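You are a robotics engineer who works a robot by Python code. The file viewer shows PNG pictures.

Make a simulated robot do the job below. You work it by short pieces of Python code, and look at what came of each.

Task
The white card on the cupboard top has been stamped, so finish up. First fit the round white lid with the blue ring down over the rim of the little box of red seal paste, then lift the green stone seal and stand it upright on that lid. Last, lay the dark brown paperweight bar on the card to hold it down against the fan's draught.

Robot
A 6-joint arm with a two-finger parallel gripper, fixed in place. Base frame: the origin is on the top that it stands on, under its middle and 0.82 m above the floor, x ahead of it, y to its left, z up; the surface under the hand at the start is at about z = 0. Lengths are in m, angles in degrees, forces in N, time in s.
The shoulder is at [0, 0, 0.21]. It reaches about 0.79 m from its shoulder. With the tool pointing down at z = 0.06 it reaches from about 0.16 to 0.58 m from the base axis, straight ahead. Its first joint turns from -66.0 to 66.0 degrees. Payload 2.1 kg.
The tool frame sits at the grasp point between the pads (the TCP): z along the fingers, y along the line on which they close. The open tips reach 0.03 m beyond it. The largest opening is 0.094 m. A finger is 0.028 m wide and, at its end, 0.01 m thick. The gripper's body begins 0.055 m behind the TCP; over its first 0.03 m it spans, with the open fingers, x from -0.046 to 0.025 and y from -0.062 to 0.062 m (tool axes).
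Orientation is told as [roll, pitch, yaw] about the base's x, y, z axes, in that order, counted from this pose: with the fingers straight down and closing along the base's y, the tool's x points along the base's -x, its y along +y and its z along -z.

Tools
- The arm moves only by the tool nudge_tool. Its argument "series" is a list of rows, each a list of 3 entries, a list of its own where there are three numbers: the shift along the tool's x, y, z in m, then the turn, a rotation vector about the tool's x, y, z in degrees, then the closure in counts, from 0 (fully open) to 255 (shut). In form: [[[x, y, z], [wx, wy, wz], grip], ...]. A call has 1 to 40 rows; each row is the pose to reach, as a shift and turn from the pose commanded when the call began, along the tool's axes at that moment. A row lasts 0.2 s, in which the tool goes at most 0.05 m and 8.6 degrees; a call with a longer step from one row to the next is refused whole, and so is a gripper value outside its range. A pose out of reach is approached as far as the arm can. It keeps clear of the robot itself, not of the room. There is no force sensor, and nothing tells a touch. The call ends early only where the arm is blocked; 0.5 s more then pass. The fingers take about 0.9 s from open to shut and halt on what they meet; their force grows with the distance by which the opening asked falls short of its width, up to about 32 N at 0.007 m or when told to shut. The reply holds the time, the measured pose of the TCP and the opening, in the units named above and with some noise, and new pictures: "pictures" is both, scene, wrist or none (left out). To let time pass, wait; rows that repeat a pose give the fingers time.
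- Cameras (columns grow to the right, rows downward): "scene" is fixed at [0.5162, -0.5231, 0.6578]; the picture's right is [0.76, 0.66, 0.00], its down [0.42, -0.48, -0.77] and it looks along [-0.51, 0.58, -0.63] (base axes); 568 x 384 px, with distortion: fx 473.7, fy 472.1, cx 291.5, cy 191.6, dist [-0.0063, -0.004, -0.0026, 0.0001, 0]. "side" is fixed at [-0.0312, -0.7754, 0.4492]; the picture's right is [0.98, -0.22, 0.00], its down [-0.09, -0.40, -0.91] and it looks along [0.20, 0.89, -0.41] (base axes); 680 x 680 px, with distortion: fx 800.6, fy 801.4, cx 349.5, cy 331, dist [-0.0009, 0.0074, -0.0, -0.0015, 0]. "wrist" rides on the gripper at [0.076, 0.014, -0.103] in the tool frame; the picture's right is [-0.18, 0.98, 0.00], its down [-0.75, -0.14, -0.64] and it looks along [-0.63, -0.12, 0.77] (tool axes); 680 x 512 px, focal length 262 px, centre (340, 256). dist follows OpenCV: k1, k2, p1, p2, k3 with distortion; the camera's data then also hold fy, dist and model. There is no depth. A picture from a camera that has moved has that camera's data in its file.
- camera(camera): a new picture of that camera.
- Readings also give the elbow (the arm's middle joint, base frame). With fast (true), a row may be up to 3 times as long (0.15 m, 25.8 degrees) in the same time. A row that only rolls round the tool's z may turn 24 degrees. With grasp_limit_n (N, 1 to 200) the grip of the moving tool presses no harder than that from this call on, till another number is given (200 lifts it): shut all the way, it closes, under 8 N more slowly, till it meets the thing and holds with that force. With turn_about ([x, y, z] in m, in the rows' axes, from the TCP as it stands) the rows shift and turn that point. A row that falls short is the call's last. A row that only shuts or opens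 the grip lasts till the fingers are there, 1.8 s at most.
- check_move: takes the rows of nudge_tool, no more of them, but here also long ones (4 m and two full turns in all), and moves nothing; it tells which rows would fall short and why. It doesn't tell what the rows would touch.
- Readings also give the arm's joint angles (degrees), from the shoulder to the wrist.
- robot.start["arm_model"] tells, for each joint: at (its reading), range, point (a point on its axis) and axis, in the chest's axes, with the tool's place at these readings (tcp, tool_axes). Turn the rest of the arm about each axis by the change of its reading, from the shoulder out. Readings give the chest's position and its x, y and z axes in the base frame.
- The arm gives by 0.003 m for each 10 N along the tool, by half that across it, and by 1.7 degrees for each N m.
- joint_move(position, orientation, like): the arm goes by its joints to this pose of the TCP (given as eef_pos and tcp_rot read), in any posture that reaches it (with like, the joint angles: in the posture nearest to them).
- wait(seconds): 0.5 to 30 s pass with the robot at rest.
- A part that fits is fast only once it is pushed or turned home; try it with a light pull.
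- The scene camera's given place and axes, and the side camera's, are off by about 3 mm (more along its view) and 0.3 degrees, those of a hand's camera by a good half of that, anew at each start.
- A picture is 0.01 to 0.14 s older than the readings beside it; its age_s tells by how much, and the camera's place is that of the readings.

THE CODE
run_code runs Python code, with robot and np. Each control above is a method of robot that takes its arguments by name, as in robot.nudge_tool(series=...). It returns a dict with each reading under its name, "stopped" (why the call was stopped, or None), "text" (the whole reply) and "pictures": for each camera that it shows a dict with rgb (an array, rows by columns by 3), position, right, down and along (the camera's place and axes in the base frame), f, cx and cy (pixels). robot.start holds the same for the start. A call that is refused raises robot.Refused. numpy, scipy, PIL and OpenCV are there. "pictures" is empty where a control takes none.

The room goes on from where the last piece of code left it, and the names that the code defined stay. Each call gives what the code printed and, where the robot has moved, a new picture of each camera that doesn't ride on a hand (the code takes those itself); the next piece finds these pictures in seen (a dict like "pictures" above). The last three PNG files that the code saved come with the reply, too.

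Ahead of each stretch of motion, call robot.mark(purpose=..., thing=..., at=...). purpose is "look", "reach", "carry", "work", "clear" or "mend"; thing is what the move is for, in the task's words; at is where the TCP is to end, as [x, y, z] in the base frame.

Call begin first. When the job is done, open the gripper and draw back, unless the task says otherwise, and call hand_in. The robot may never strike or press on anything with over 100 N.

Request:
begin()

```text
The code runs in /workdir/runs/start0.
time_s: 0.0
eef_pos: [0.3852, 0.0233, 0.276]
tcp_rot: [0.0, -0.1, 0.0]
opening: 0.0941
joint angles: [-3.2, 8.4, 0.0, 86.6, 0.0, 89.9, 3.2]
elbow: [0.0345, 0.0016, 0.4572]
chest position: [0.0002, -0.0005, 0.2095]
chest axes: [[1.0, 0.0, 0.0], [0.0, 1.0, 0.0], [0.0, 0.0, 1.0]]
at 0 s; pictures: scene, side
```

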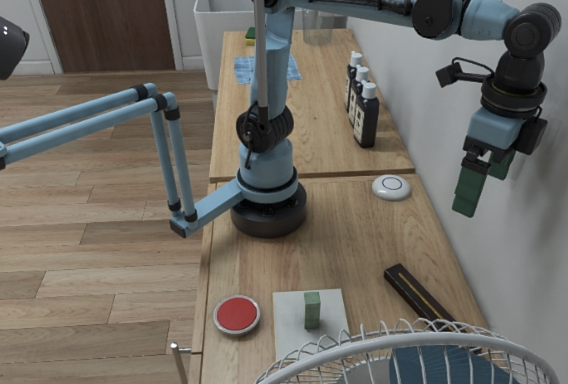

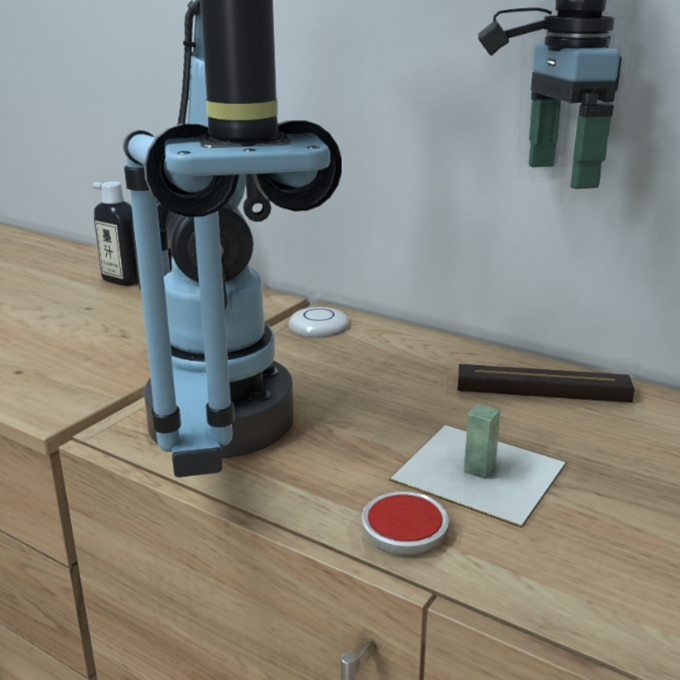

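```python
import numpy as np, cv2, json
from PIL import Image
print({k:(v if k not in('pictures',) else list(v.keys())) for k,v in robot.start.items()})
P={}
for c in ['scene','side','wrist']:
    r=robot.camera(camera=c)
    print(r.keys())
    p=r['pictures'][c]; P[c]=p
    print(c,{k:v for k,v in p.items() if k!='rgb'})
def up(rgb,box,s,name):
    x0,y0,x1,y1=box
    im=cv2.resize(np.ascontiguousarray(rgb[y0:y1,x0:x1]),None,fx=s,fy=s,interpolation=cv2.INTER_CUBIC)
    Image.fromarray(im).save(name)
Image.fromarray(P['wrist']['rgb']).save('w0.png')
up(P['scene']['rgb'],(180,150,520,384),3,'sc0.png')
up(P['side']['rgb'],(260,280,680,580),3,'si0.png')
```

```text
{'stopped': None, 'text': 'time_s: 0.0\neef_pos: [0.3852, 0.0233, 0.276]\ntcp_rot: [0.0, -0.1, 0.0]\nopening: 0.0941\njoint angles: [-3.2, 8.4, 0.0, 86.6, 0.0, 89.9, 3.2]\nelbow: [0.0345, 0.0016, 0.4572]\nchest position: [0.0002, -0.0005, 0.2095]\nchest axes: [[1.0, 0.0, 0.0], [0.0, 1.0, 0.0], [0.0, 0.0, 1.0]]', 'time_s': 0.0, 'eef_pos': [0.3852, 0.0233, 0.276], 'tcp_rot': [0.0, -0.1, 0.0], 'opening': 0.0941, 'joint angles': [-3.2, 8.4, 0.0, 86.6, 0.0, 89.9, 3.2], 'elbow': [0.0345, 0.0016, 0.4572], 'chest position': [0.0002, -0.0005, 0.2095], 'chest axes': [[1.0, 0.0, 0.0], [0.0, 1.0, 0.0], [0.0, 0.0, 1.0]], 'pictures': ['scene', 'wrist', 'side'], 'arm_model': {'at': [-3.21, 8.37, 0.0, 86.59, -0.03, 89.95, 3.23], 'range': [[-64.0, 64.0], [-52.0, 84.0], [0.0, 0.0], [28.0, 167.0], [-164.0, 164.0], [-115.0, 115.0], [-172.0, 172.0]], 'point': [[0.0, 0.0, -0.11], [0.0, 0.0, 0.0], [0.0109, 0.0006, 0.0742], [0.0363, 0.002, 0.2473], [0.2855, 0.016, 0.2622], [0.3853, 0.0216, 0.2622], [0.3854, 0.0216, 0.2012]], 'axis': [[0.0, 0.0, -1.0], [0.0, 0.0, 0.0], [0.0, 0.0, 0.0], [0.0, 0.0, 0.0], [0.9984, 0.056, 0.0], [-0.056, 0.9984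, -0.0005], [0.001, -0.0004, -1.0]], 'slides': [False, False, False, False, False, False, False], 'tcp': [0.3855, 0.0215, 0.0662], 'tool_axes': [[-1.0, 0.0003, -0.001], [0.0003, 1.0, -0.0004], [0.001, -0.0004, -1.0]]}}
dict_keys(['stopped', 'text', 'taken', 'pictures'])
scene {'position': array([ 0.5162, -0.5231,  0.6578]), 'right': array([0.7557, 0.655 , 0.    ]), 'down': array([ 0.4154, -0.4793, -0.7731]), 'along': array([-0.5064,  0.5842, -0.6342]), 'f': 473.7, 'cx': 291.5, 'cy': 191.6, 'fy': 472.1, 'dist': array([-0.0063, -0.004 , -0.0026,  0.0001,  0.    ]), 'model': 'radial', 'age_s': 0.085}
dict_keys(['stopped', 'text', 'taken', 'pictures'])
side {'position': array([-0.0312, -0.7754,  0.4492]), 'right': array([ 0.9765, -0.2153,  0.    ]), 'down': array([-0.0875, -0.3969, -0.9137]), 'along': array([ 0.1967,  0.8923, -0.4064]), 'f': 800.6, 'cx': 349.5, 'cy': 331.0, 'fy': 801.4, 'dist': array([-0.0009,  0.0074, -0.    , -0.0015,  0.    ]), 'model': 'radial', 'age_s': 0.108}
dict_keys(['stopped', 'text', 'taken', 'pictures'])
wrist {'position': array([0.3102, 0.0358, 0.3798]), 'right': array([ 0.1856,  0.9827, -0.001 ]), 'down': array([ 0.7524, -0.1414,  0.6433]), 'along': array([ 0.632 , -0.1202, -0.7656]), 'f': 262.5, 'cx': 340.0, 'cy': 256.0, 'age_s': 0.028}
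at 0 s; pictures: w0.png, sc0.png, si0.png
```

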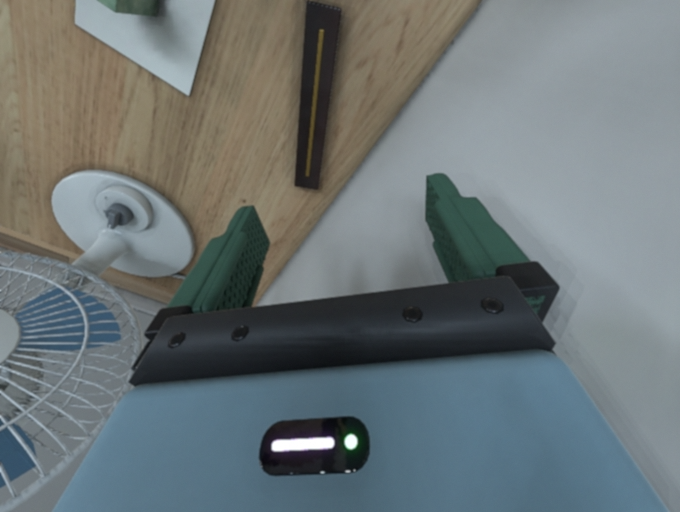

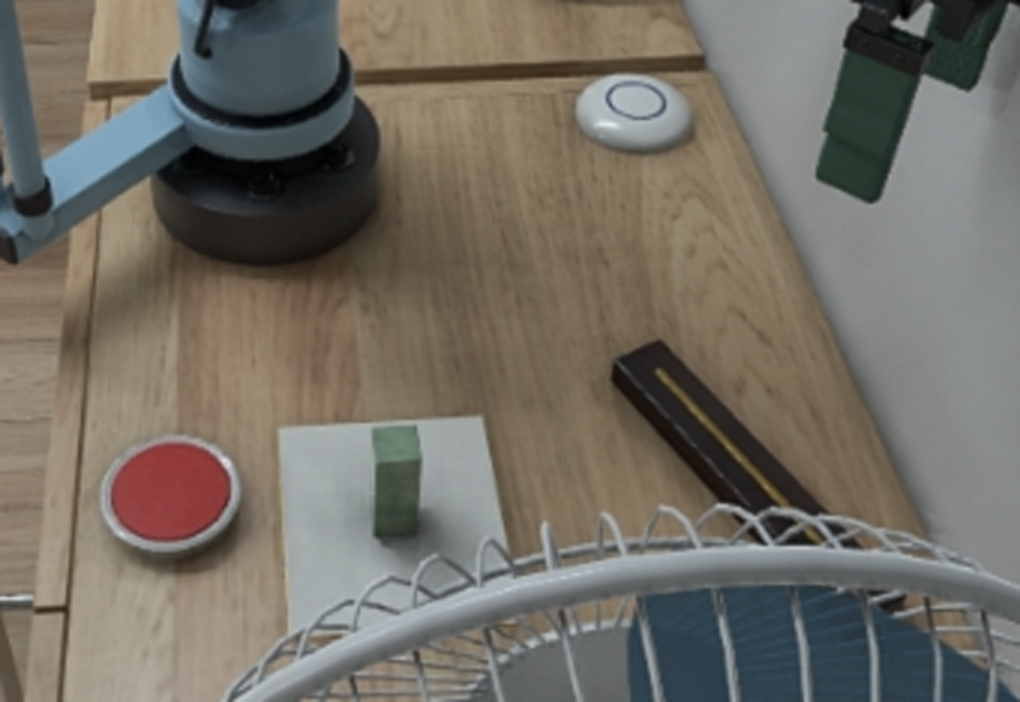

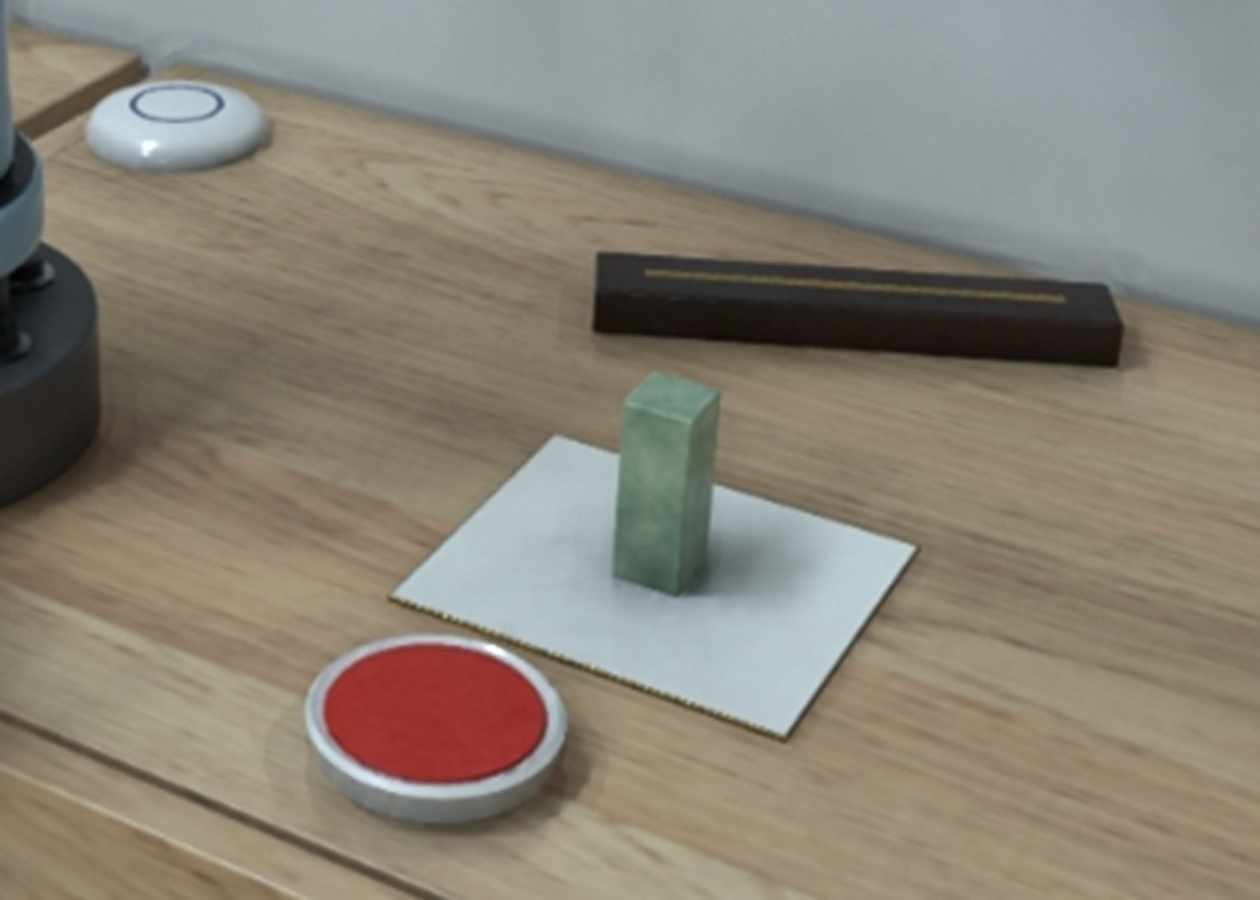

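```python
def avg(c,n=8):
    ps=[robot.camera(camera=c)['pictures'][c] for _ in range(n)]
    p=dict(ps[-1]); p['rgb']=np.clip(np.mean([q['rgb'].astype(float) for q in ps],0)+.5,0,255).astype(np.uint8)
    return p
def Kmat(p): return np.array([[p['f'],0,p['cx']],[0,p.get('fy',p['f']),p['cy']],[0,0,1.]])
def Rc(p):
    R=np.array([p['right'],p['down'],p['along']],float)
    u,s,vt=np.linalg.svd(R); return u@vt
def ray(p,uv):
    d=np.array(p.get('dist',np.zeros(5)),float)
    xy=cv2.undistortPoints(np.array([[uv]],float),Kmat(p),d)[0,0]
    v=Rc(p).T@np.array([xy[0],xy[1],1]); return np.array(p['position'],float),v/np.linalg.norm(v)
def onz(p,uv,z=0):
    o,v=ray(p,uv); return o+v*(z-o[2])/v[2]
def proj(p,X):
    X=np.atleast_2d(np.array(X,float)); Xc=(X-np.array(p['position']))@Rc(p).T
    uv,_=cv2.projectPoints(Xc,np.zeros(3),np.zeros(3),Kmat(p),np.array(p.get('dist',np.zeros(5)),float))
    return uv[:,0]
def tri(*obs):
    A=np.zeros((3,3));b=np.zeros(3);L=[]
    for p,uv in obs:
        o,v=ray(p,uv);M=np.eye(3)-np.outer(v,v);A+=M;b+=M@o;L.append((o,M))
    X=np.linalg.solve(A,b); return X,[float(np.linalg.norm(M@(X-o))) for o,M in L]
def crop(p,box,s,pts=None,grid=True,gamma=1):
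    x0,y0,x1,y1=box
    rgb=p['rgb'] if isinstance(p,dict) else p
    im=cv2.resize(np.ascontiguousarray(rgb[y0:y1,x0:x1]),None,fx=s,fy=s,interpolation=cv2.INTER_CUBIC)
    if gamma!=1: im=(255*(im/255.)**gamma).astype(np.uint8)
    if grid:
        for x in range((x0//10+1)*10,x1,10):
            X=int((x-x0+.5)*s); cv2.line(im,(X,0),(X,8),(255,255,0),1)
            if s>=4 or x%50==0: cv2.putText(im,str(x),(X-12,20),0,.38,(255,255,0),1)
        for y in range((y0//10+1)*10,y1,10):
            Y=int((y-y0+.5)*s); cv2.line(im,(0,Y),(8,Y),(255,255,0),1)
            if s>=4 or y%50==0: cv2.putText(im,str(y),(10,Y+4),0,.38,(255,255,0),1)
    if pts is not None:
        for u,v in pts:
            cv2.circle(im,(int(round((u-x0+.5)*s-.5)),int(round((v-y0+.5)*s-.5))),1,(0,255,0),-1)
    return im
def save(name,*ims):
    H=max(i.shape[0] for i in ims)
    Image.fromarray(np.hstack([np.pad(i,((0,H-i.shape[0]),(0,4),(0,0))) for i in ims])).save(name)
np.set_printoptions(precision=4,suppress=True)
SC0=avg('scene');SI0=avg('side');W0=avg('wrist')
save('a.png',crop(SC0,(362,165,422,210),10),crop(SI0,(282,297,358,347),10))
save('b.png',crop(SC0,(205,285,270,345),9),crop(SI0,(352,482,458,565),8))
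save('c.png',crop(SC0,(265,280,360,370),7),crop(SI0,(440,395,520,490),8))
```

```text
at 0 s; pictures: a.png, b.png, c.png
```

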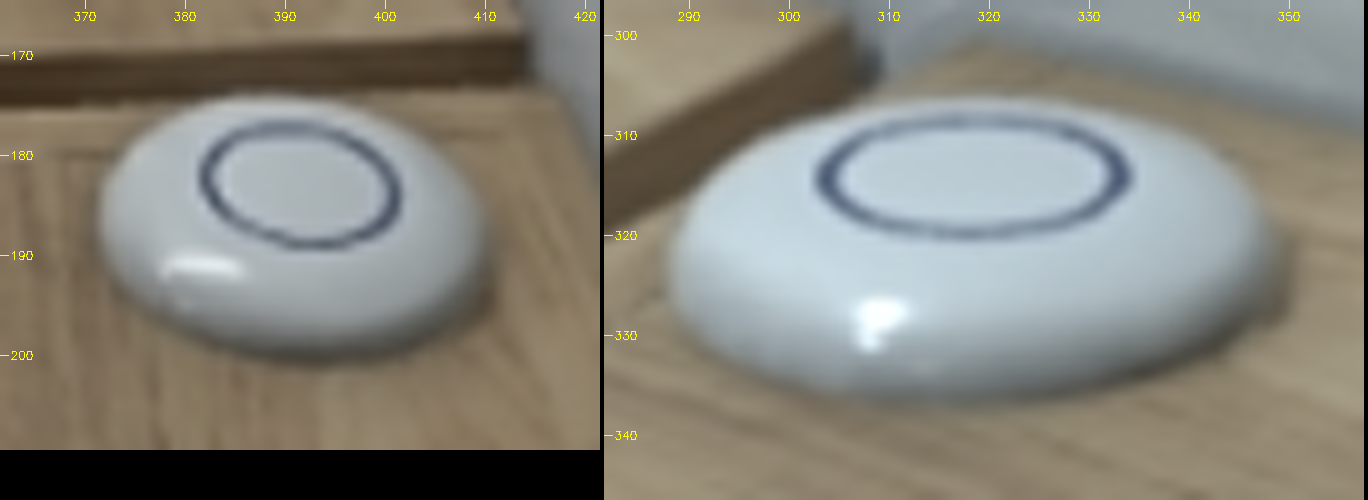

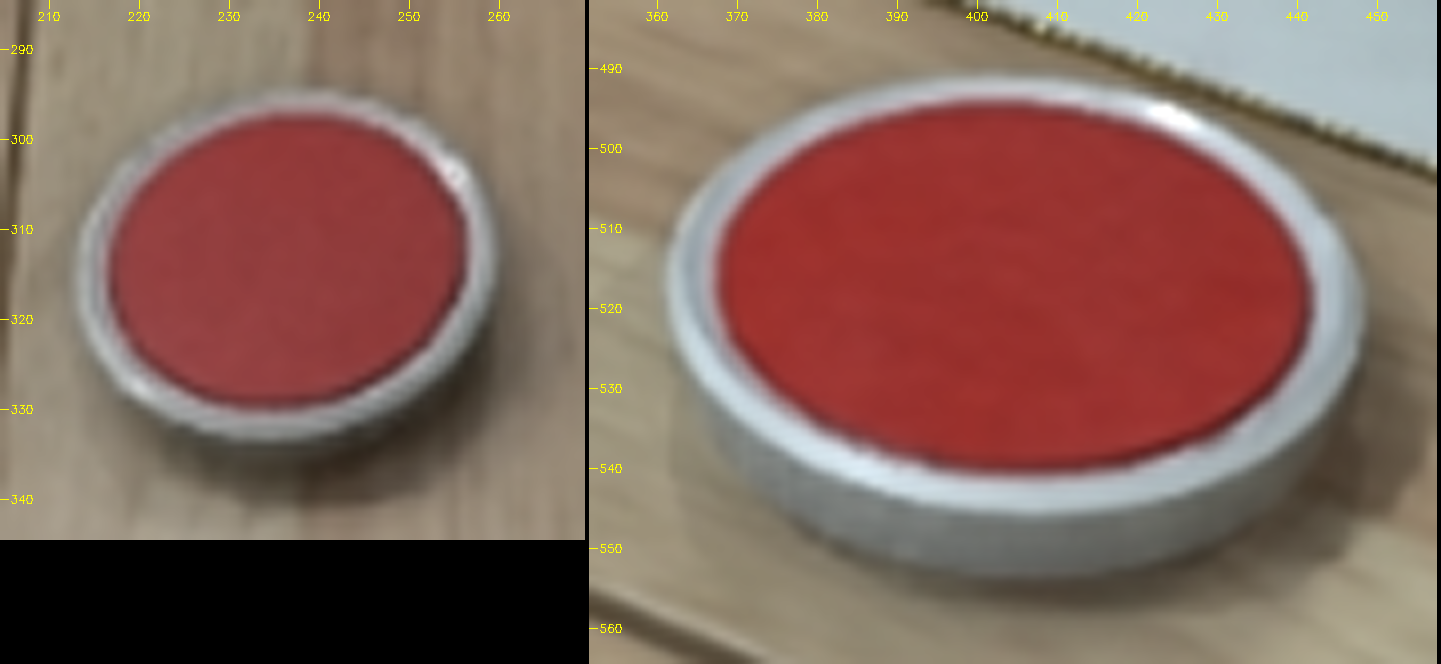

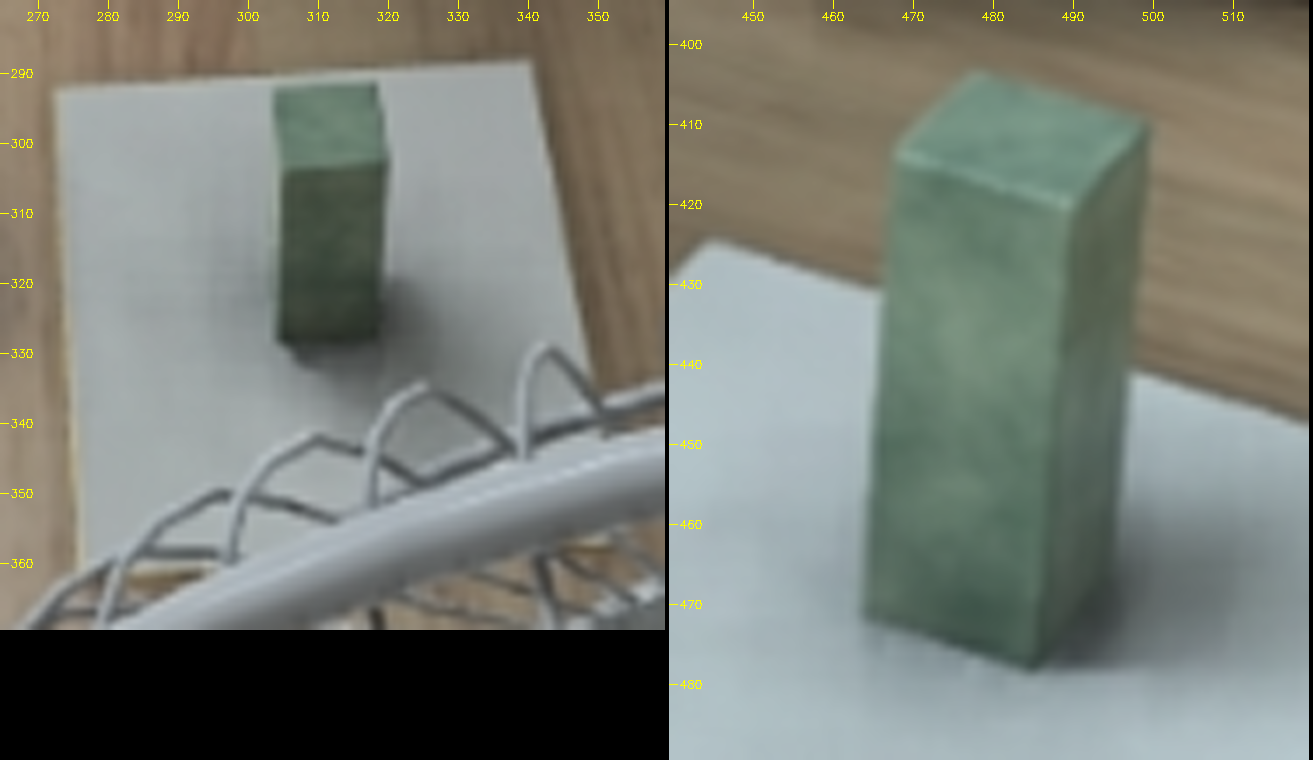

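```python
print('lid ring',tri((SC0,(391.5,183.0)),(SI0,(318.3,314.2))))
print('paste',tri((SC0,(236.4,313.4)),(SI0,(404.7,517.4))))
for n,a,b in [('s1',(303.6,292.5),(467.8,413.8)),('s2',(318.3,291.3),(477.8,403.3)),('s3',(320,302.5),(499.8,409.8)),('s4',(305,304),(489.8,420.3)),('sb',(304.3,328.8),(485.3,478.5)),
  ('c1',(272.3,292.3),(390,479.3)),('c2',(340.3,288.2),(445.3,424.5))]:
    print(n,tri((SC0,a),(SI0,b)))
save('a.png',crop(SC0,(375,255,495,360),7))
save('b.png',crop(SI0,(450,355,645,412),7))
save('c.png',crop(W0,(60,0,360,200),4))
```

```text
lid ring (array([0.1483, 0.2349, 0.017 ]), [0.001933148624045298, 0.0019331486240453978])
paste (array([ 0.1401, -0.2264,  0.0151]), [0.0011131589739003826, 0.0011131589739003175])
s1 (array([ 0.2216, -0.1544,  0.0682]), [0.001418599084268615, 0.001418599084268713])
s2 (array([ 0.2377, -0.1379,  0.0687]), [0.0013332776022716181, 0.0013332776022716385])
s3 (array([ 0.2536, -0.1538,  0.0688]), [0.0007757425106004263, 0.0007757425106004373])
s4 (array([ 0.2374, -0.1701,  0.0682]), [0.0012689271986063382, 0.0012689271986064741])
sb (array([ 0.2376, -0.1702,  0.0036]), [0.0011614371194431784, 0.0011614371194431927])
c1 (array([ 0.1477, -0.1489,  0.002 ]), [0.0008702220053358467, 0.0008702220053358739])
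c2 (array([ 0.2322, -0.0655,  0.004 ]), [0.001108819749077075, 0.0011088197490770212])
at 0 s; pictures: a.png, b.png, c.png
```

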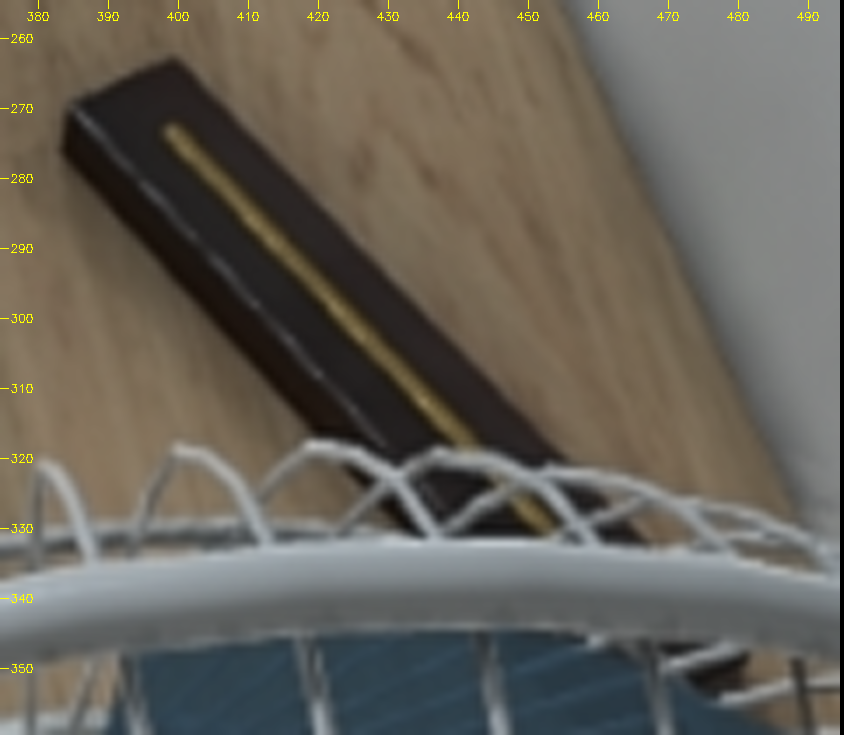

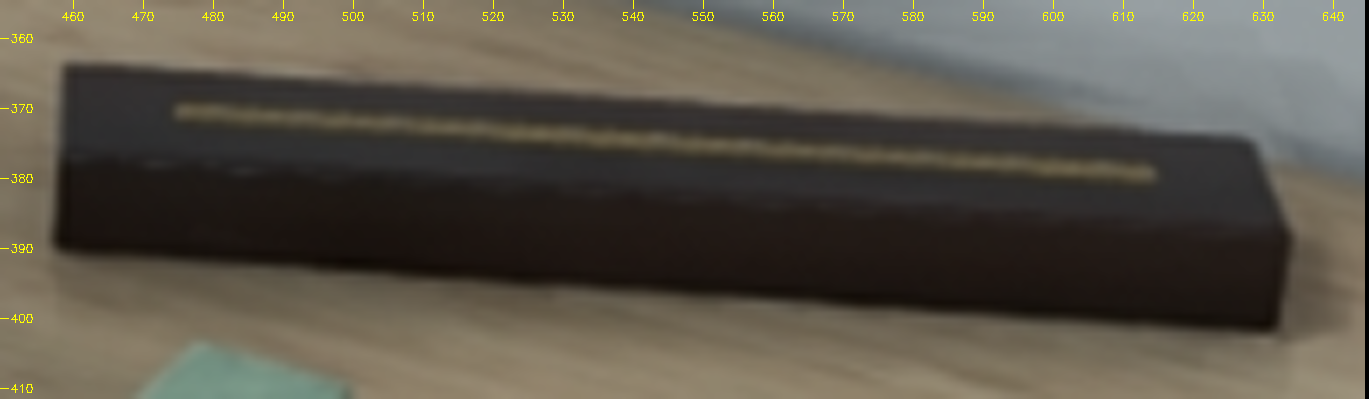

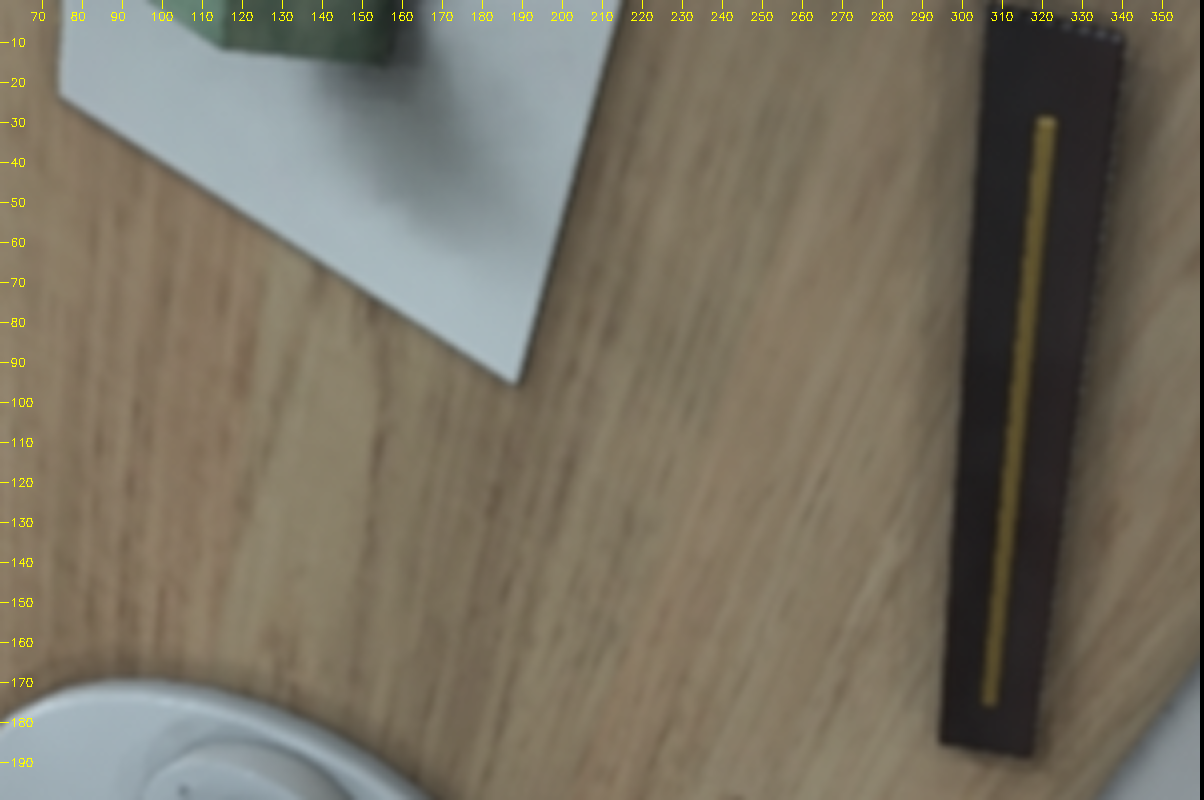

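```python
print('gold near',tri((SC0,(398.5,272.5)),(SI0,(474.5,370.3)),(W0,(321.3,28.7))))
print('gold far',tri((SI0,(614.7,379.3)),(W0,(306.9,175.8))))
print('bar c1',tri((SC0,(384.5,269.3)),(SI0,(458,377))))
print('bar c2',tri((SC0,(399.8,262.7)),(SI0,(458.6,363.6)),(W0,(341,8))))
print('bar c3',tri((SI0,(628.7,374.4)),(W0,(317.5,189))))
print('bar c4',tri((SI0,(634,388)),(W0,(294.3,185.5))))
print('bar b1',tri((SC0,(383.3,276.3)),(SI0,(457.3,390.3))))
print('card c3',tri((SI0,(565.8,462.3)),(W0,(188.8,96))))
print('card c4',tri((SI0,(522,525.5)),(W0,(74.3,23.5))))
print('table back edge',onz(SC0,(416,174)),onz(SC0,(455,256)),onz(SC0,(488,326)),onz(SI0,(320,301)),onz(SI0,(679,389)),onz(W0,(480,0)),onz(W0,(255,303)))
print('front edge',onz(SC0,(209,183)),onz(SC0,(188,383)))
print('left step',onz(SC0,(414,174),0),onz(SC0,(300,179),0))
print('fan base',[onz(W0,q,0.005) for q in [(52,200),(92,170),(194,255),(165,277),(118,214)]])
print('lid radius')
for q in [(287.7,323),(350,323)]: print(onz(SI0,q,0.005))
for q in [(371,186),(411,191)]: print(onz(SC0,q,0.005))
for q in [(361,517),(448.6,520)]: print(onz(SI0,q,0.015))
for q in [(213,316),(259.7,311)]: print(onz(SC0,q,0.015))
save('a.png',crop(SC0,(0,0,568,384),2,grid=False))
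save('b.png',crop(SI0,(0,0,680,680),1,grid=False))
```

```text
gold near (array([0.2979, 0.0177, 0.0214]), [0.0015521370919495596, 0.002861884772774965, 0.003454291389576457])
gold far (array([ 0.4484, -0.0378,  0.0226]), [0.0024029939395429833, 0.002402993939542896])
bar c1 (array([0.2726, 0.0098, 0.0191]), [0.0013212976502538938, 0.0013212976502538895])
bar c2 (array([0.2865, 0.0407, 0.0199]), [0.0014154973828611587, 0.003181313313383535, 0.003210895778176308])
bar c3 (array([ 0.4715, -0.0283,  0.0215]), [0.0019999008432044275, 0.001999900843204479])
bar c4 (array([ 0.4599, -0.06  ,  0.0214]), [0.002129667304841351, 0.002129667304841512])
bar b1 (array([0.2729, 0.0094, 0.0014]), [0.001721225461727598, 0.0017212254617276043])
card c3 (array([ 0.3297, -0.1585,  0.0029]), [0.002359184092114893, 0.002359184092114846])
card c4 (array([ 0.2455, -0.243 ,  0.0025]), [0.0021029602567381373, 0.002102960256738215])
table back edge [0.1652 0.3179 0.    ] [0.3489 0.139  0.    ] [0.4601 0.0301 0.    ] [0.1667 0.3289 0.    ] [ 0.5324 -0.039   0.    ] [0.3094 0.1835 0.    ] [ 0.723  -0.2351  0.    ]
front edge [-0.1685 -0.0153  0.    ] [ 0.1677 -0.3531  0.    ]
left step [0.1617 0.3149 0.    ] [-0.024   0.1295  0.    ]
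fan base [array([ 0.4215, -0.4497,  0.005 ]), array([ 0.391 , -0.3493,  0.005 ]), array([ 0.567 , -0.2895,  0.005 ]), array([ 0.6088, -0.3774,  0.005 ]), array([ 0.4634, -0.3653,  0.005 ])]
lid radius
[0.1055 0.2452 0.005 ]
[0.1904 0.2265 0.005 ]
[0.1147 0.2077 0.005 ]
[0.1904 0.2499 0.005 ]
[ 0.1025 -0.2158  0.015 ]
[ 0.1762 -0.2365  0.015 ]
[ 0.116  -0.2558  0.015 ]
[ 0.1663 -0.199   0.015 ]
at 0 s; pictures: a.png, b.png
```

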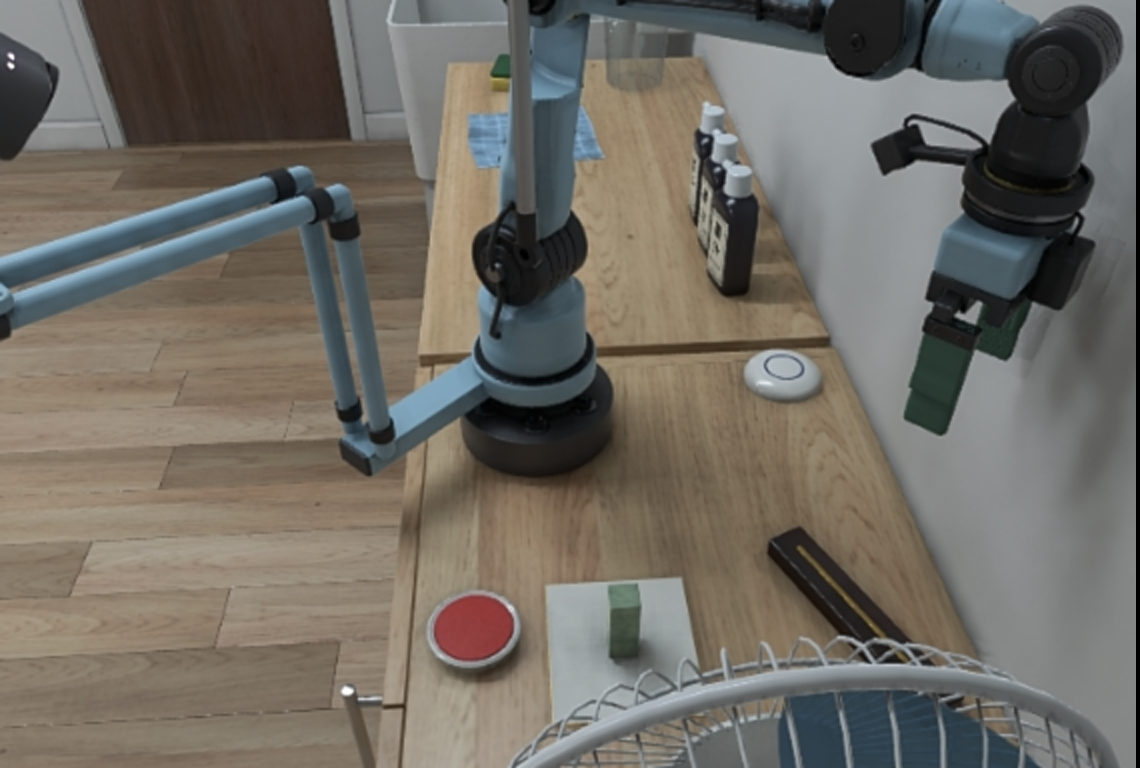

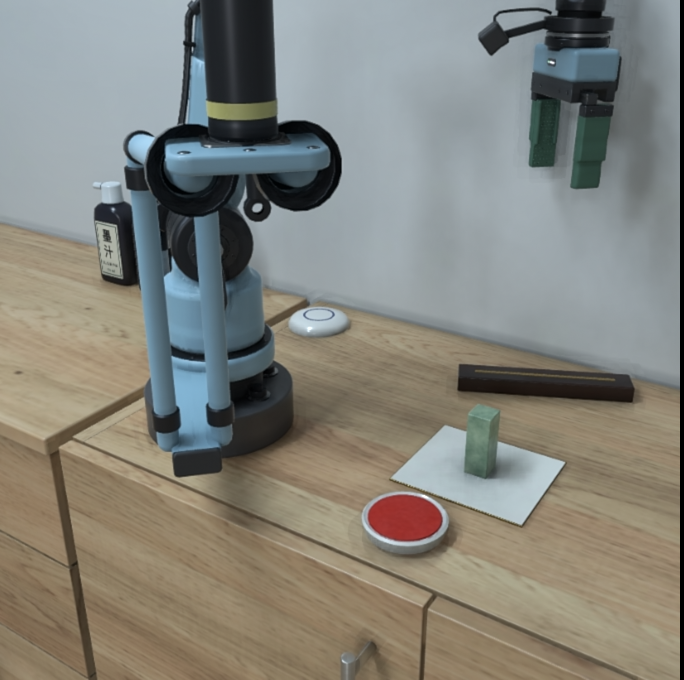

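```python
print('step corner',tri((SC0,(413.5,168.5)),(SI0,(305.5,298))))
print('step front corner',tri((SC0,(209.5,177.5)),(SI0,(47,440))))
print('bottle base',onz(SC0,(365,148),0.015),onz(SC0,(375,146),0.015),onz(SC0,(355,145),0.015))
for z in (0.12,0.14,0.16): print(z,onz(SC0,(369.5,86),z))
print('mount',tri((SC0,(178,229)),(SI0,(197,462))))
save('a.png',crop(SC0,(335,40,435,210),5))
save('b.png',crop(SI0,(80,160,360,360),4))
```

```text
step corner (array([0.1477, 0.3362, 0.0008]), [0.003160473709817329, 0.0031604737098171625])
step front corner (array([-0.1854,  0.0009, -0.0003]), [0.0016432437987228279, 0.0016432437987227602])
bottle base [0.0281 0.3105 0.015 ] [0.0415 0.3335 0.015 ] [0.0023 0.3054 0.015 ]
0.12 [-0.037   0.4078  0.12  ]
0.14 [-0.0164  0.3732  0.14  ]
0.16 [0.0041 0.3386 0.16  ]
mount (array([-0.0326, -0.1966,  0.077 ]), [0.0018485895315574659, 0.0018485895315574934])
at 0 s; pictures: a.png, b.png
```

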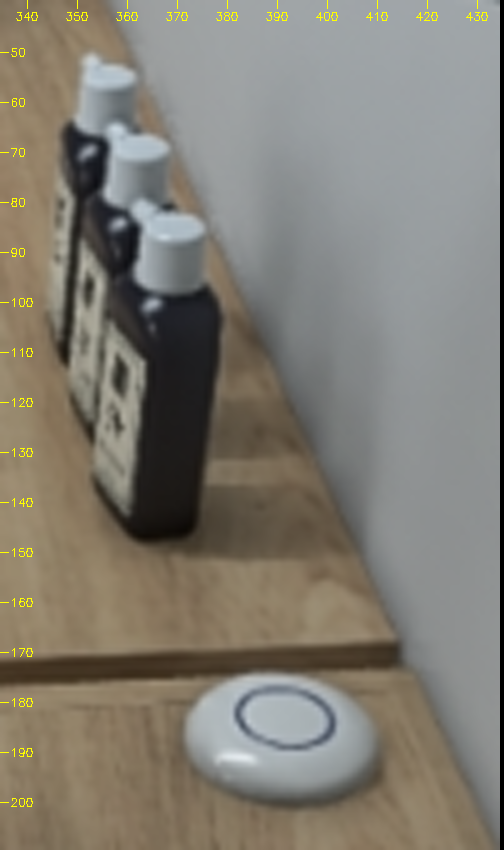

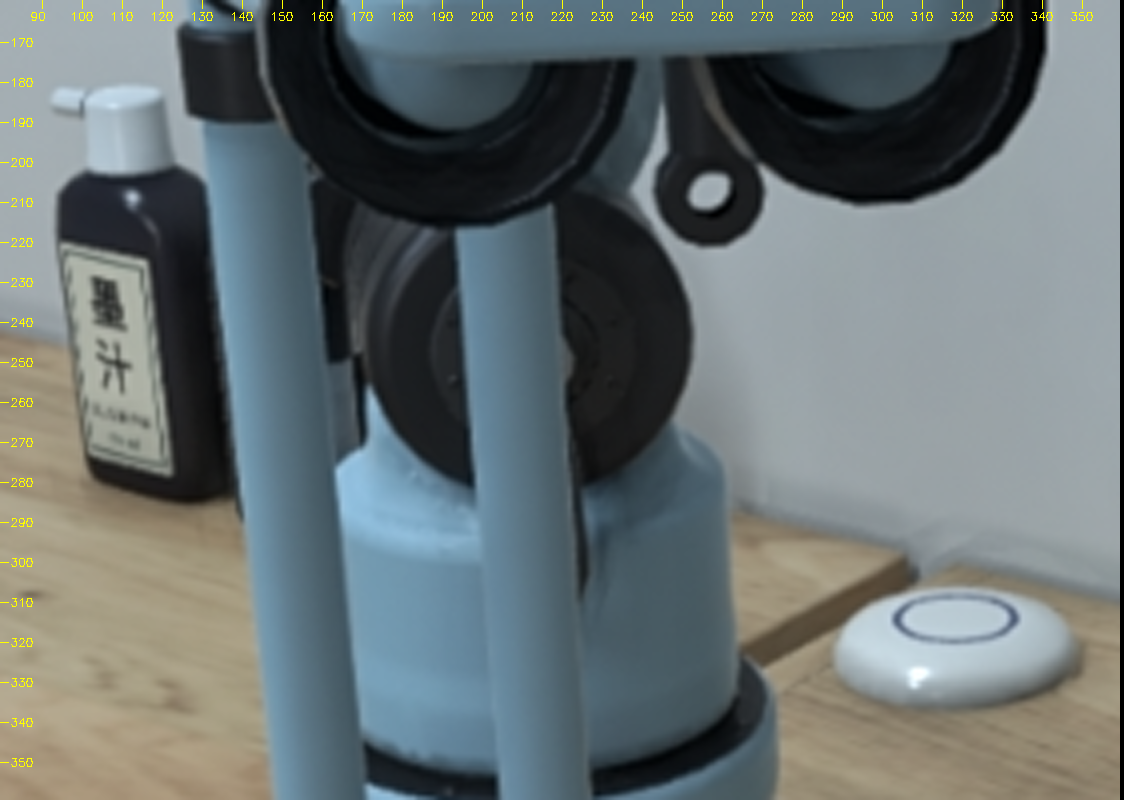

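```python
from scipy.spatial.transform import Rotation as Rot, Slerp
from scipy.interpolate import CubicSpline, PchipInterpolator
for i in range(4):
    r=robot.camera(camera='wrist');p=r['pictures']['wrist'];print(p['position'],p['right'],p['along'],r['text'],r['taken'])
for y in (0.0,0.025,0.048):
    o,v=ray(SC0,(546.5,123)); print('black box corner',o+v*(y-o[1])/v[1])
    o,v=ray(SC0,(532,154)); print('  lower',o+v*(y-o[1])/v[1])
R0=np.diag([-1.,1,-1])
def Rrpy(r,p,y): return Rot.from_euler('xyz',[r,p,y],degrees=True).as_matrix()@R0
def Ryaw(y): return Rrpy(0,0,y)
CMD={'p':np.array([0.3855,0.0222,0.276]),'R':Ryaw(0),'g':0}
def rows_for(poses):
    rows=[]
    for p,R,g in poses:
        d=CMD['R'].T@(np.array(p)-CMD['p']); w=Rot.from_matrix(CMD['R'].T@R).as_rotvec(degrees=True)
        rows.append([[float(round(x,5)) for x in d],[float(round(x,3)) for x in w],int(round(g))])
    return rows
def path(wps,vmax=0.04,wmax=7.0,ease=True,n=None):
    # wps: list of (pos,yaw,grip) after the present pose; a smooth path through them
    y0=Rot.from_matrix(CMD['R']@R0.T).as_euler('xyz',degrees=True)[2]
    Q=np.array([list(CMD['p'])+[y0,CMD['g']]]+[list(p)+[y,g] for p,y,g in wps],float)
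    seg=np.maximum(np.linalg.norm(np.diff(Q[:,:3],axis=0),axis=1)/vmax,np.abs(np.diff(Q[:,3]))/wmax)
    s=np.r_[0,np.cumsum(np.maximum(seg,1e-3))]
    f=PchipInterpolator(s,Q,axis=0)
    ss=np.linspace(0,s[-1],600);D=f(ss)
    c=np.r_[0,np.cumsum(np.maximum(np.maximum(np.linalg.norm(np.diff(D[:,:3],axis=0),axis=1)/vmax,np.abs(np.diff(D[:,3]))/wmax),1e-7))]
    N=n or int(np.ceil(c[-1]+(2 if ease else 0)))
    k=np.arange(N)
    w=np.minimum(1,np.minimum((k+1)/2.6,(N-k)/3.0)) if ease else np.ones(N)
    t=np.cumsum(w)/w.sum()*c[-1]
    out=f(np.interp(t,c,ss))
    return [(q[:3],Ryaw(q[3]),q[4]) for q in out]
LOG=[]
def go(poses,pictures='none',**kw):
    rows=rows_for(poses)
    r=robot.nudge_tool(series=rows,**({} if pictures=='none' else {'pictures':pictures}),**kw)
    CMD['p']=np.array(poses[-1][0],float);CMD['R']=poses[-1][1];CMD['g']=int(round(poses[-1][2]))
    LOG.append((CMD['p'].copy(),CMD['R'].copy(),r['eef_pos'],r['tcp_rot'],r['joint angles']))
    print(r['text']);print('cmd',CMD['p'],'stopped',r['stopped'])
    return r
pl=path([((0.31,0.05,0.25),8,0),((0.20,0.16,0.17),35,0),((0.146,0.231,0.095),45,0)])
for p,R,g in pl: print(p,round((0.49-p[0]-p[1])/1.414,3),Rot.from_matrix(R@R0.T).as_euler('xyz',degrees=True)[2].round(1))
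print(robot.check_move(series=rows_for(pl))['text'])
```

```text
[0.3102 0.0358 0.3798] [ 0.1856  0.9827 -0.001 ] [ 0.632  -0.1202 -0.7656] taken 
[0.3102 0.0358 0.3798] [ 0.1856  0.9827 -0.001 ] [ 0.632  -0.1202 -0.7656] taken 
[0.3102 0.0358 0.3798] [ 0.1856  0.9827 -0.001 ] [ 0.632  -0.1202 -0.7656] taken 
[0.3102 0.0358 0.3798] [ 0.1856  0.9827 -0.001 ] [ 0.632  -0.1202 -0.7656] taken 
black box corner [0.4335 0.     0.3864]
  lower [0.4313 0.     0.3439]
black box corner [0.4296 0.025  0.3734]
  lower [0.4272 0.025  0.3289]
black box corner [0.4259 0.048  0.3614]
  lower [0.4235 0.048  0.3151]
[0.3721 0.0256 0.2723] 0.065 1.1
[0.346  0.0339 0.2643] 0.078 3.5
[0.3139 0.0479 0.2518] 0.091 7.4
[0.2854 0.0667 0.2371] 0.098 12.6
[0.2606 0.0895 0.2214] 0.099 18.7
[0.2382 0.1141 0.2048] 0.097 25.0
[0.2174 0.1391 0.1869] 0.094 30.9
[0.1972 0.1633 0.1671] 0.092 35.6
[0.1783 0.1864 0.1449] 0.089 39.3
[0.1613 0.2089 0.1207] 0.085 42.5
[0.1509 0.2237 0.1037] 0.082 44.2
[0.146 0.231 0.095] 0.08 45.0
every row is in reach
at 0 s; pictures: scene, side
```

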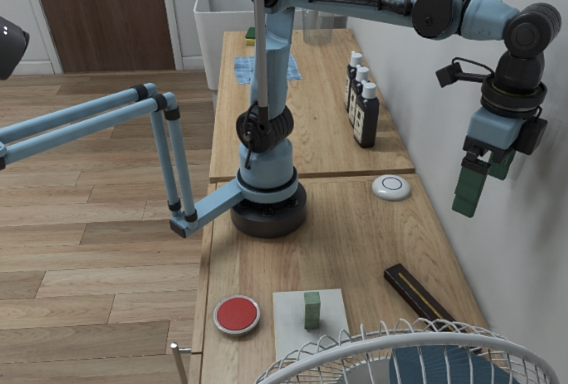

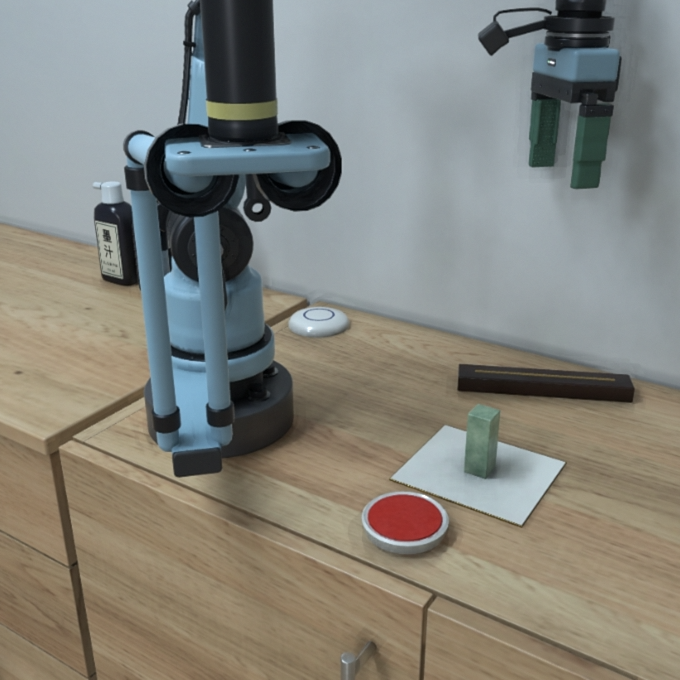

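```python
pl=path([((0.31,0.05,0.25),8,0),((0.20,0.165,0.16),35,0),((0.148,0.233,0.072),45,0)])
robot.mark(purpose='reach',thing='round white lid with the blue ring',at=[0.148,0.233,0.072])
r=go(pl)
SC1=avg('scene');SI1=avg('side');W1=avg('wrist')
print({k:v for k,v in W1.items() if k!='rgb'})
save('a.png',crop(W1,(0,0,680,512),2,grid=False))
save('b.png',crop(SC1,(340,80,450,210),6),crop(SI1,(260,200,380,350),5))
```

```text
time_s: 2.8
eef_pos: [0.149, 0.2328, 0.0701]
tcp_rot: [-0.3, 0.0, 44.8]
opening: 0.0941
joint angles: [-57.5, 4.2, 0.0, 140.6, -0.3, 90.1, 12.7]
elbow: [0.0111, 0.0179, 0.4596]
joints allow a turn about the tool's z of: [160.0, -180.0]
chest position: [0.0002, -0.0005, 0.2095]
chest axes: [[1.0, 0.0, 0.0], [0.0, 1.0, 0.0], [0.0, 0.0, 1.0]]
cmd [0.148 0.233 0.072] stopped None
{'position': array([0.0855, 0.1887, 0.1742]), 'right': array([-0.5615,  0.8275, -0.0042]), 'down': array([0.6321, 0.4323, 0.6431]), 'along': array([ 0.534 ,  0.3583, -0.7659]), 'f': 262.5, 'cx': 340.0, 'cy': 256.0, 'age_s': 0.024}
at 3 s; pictures: scene, side, a.png, b.png
```

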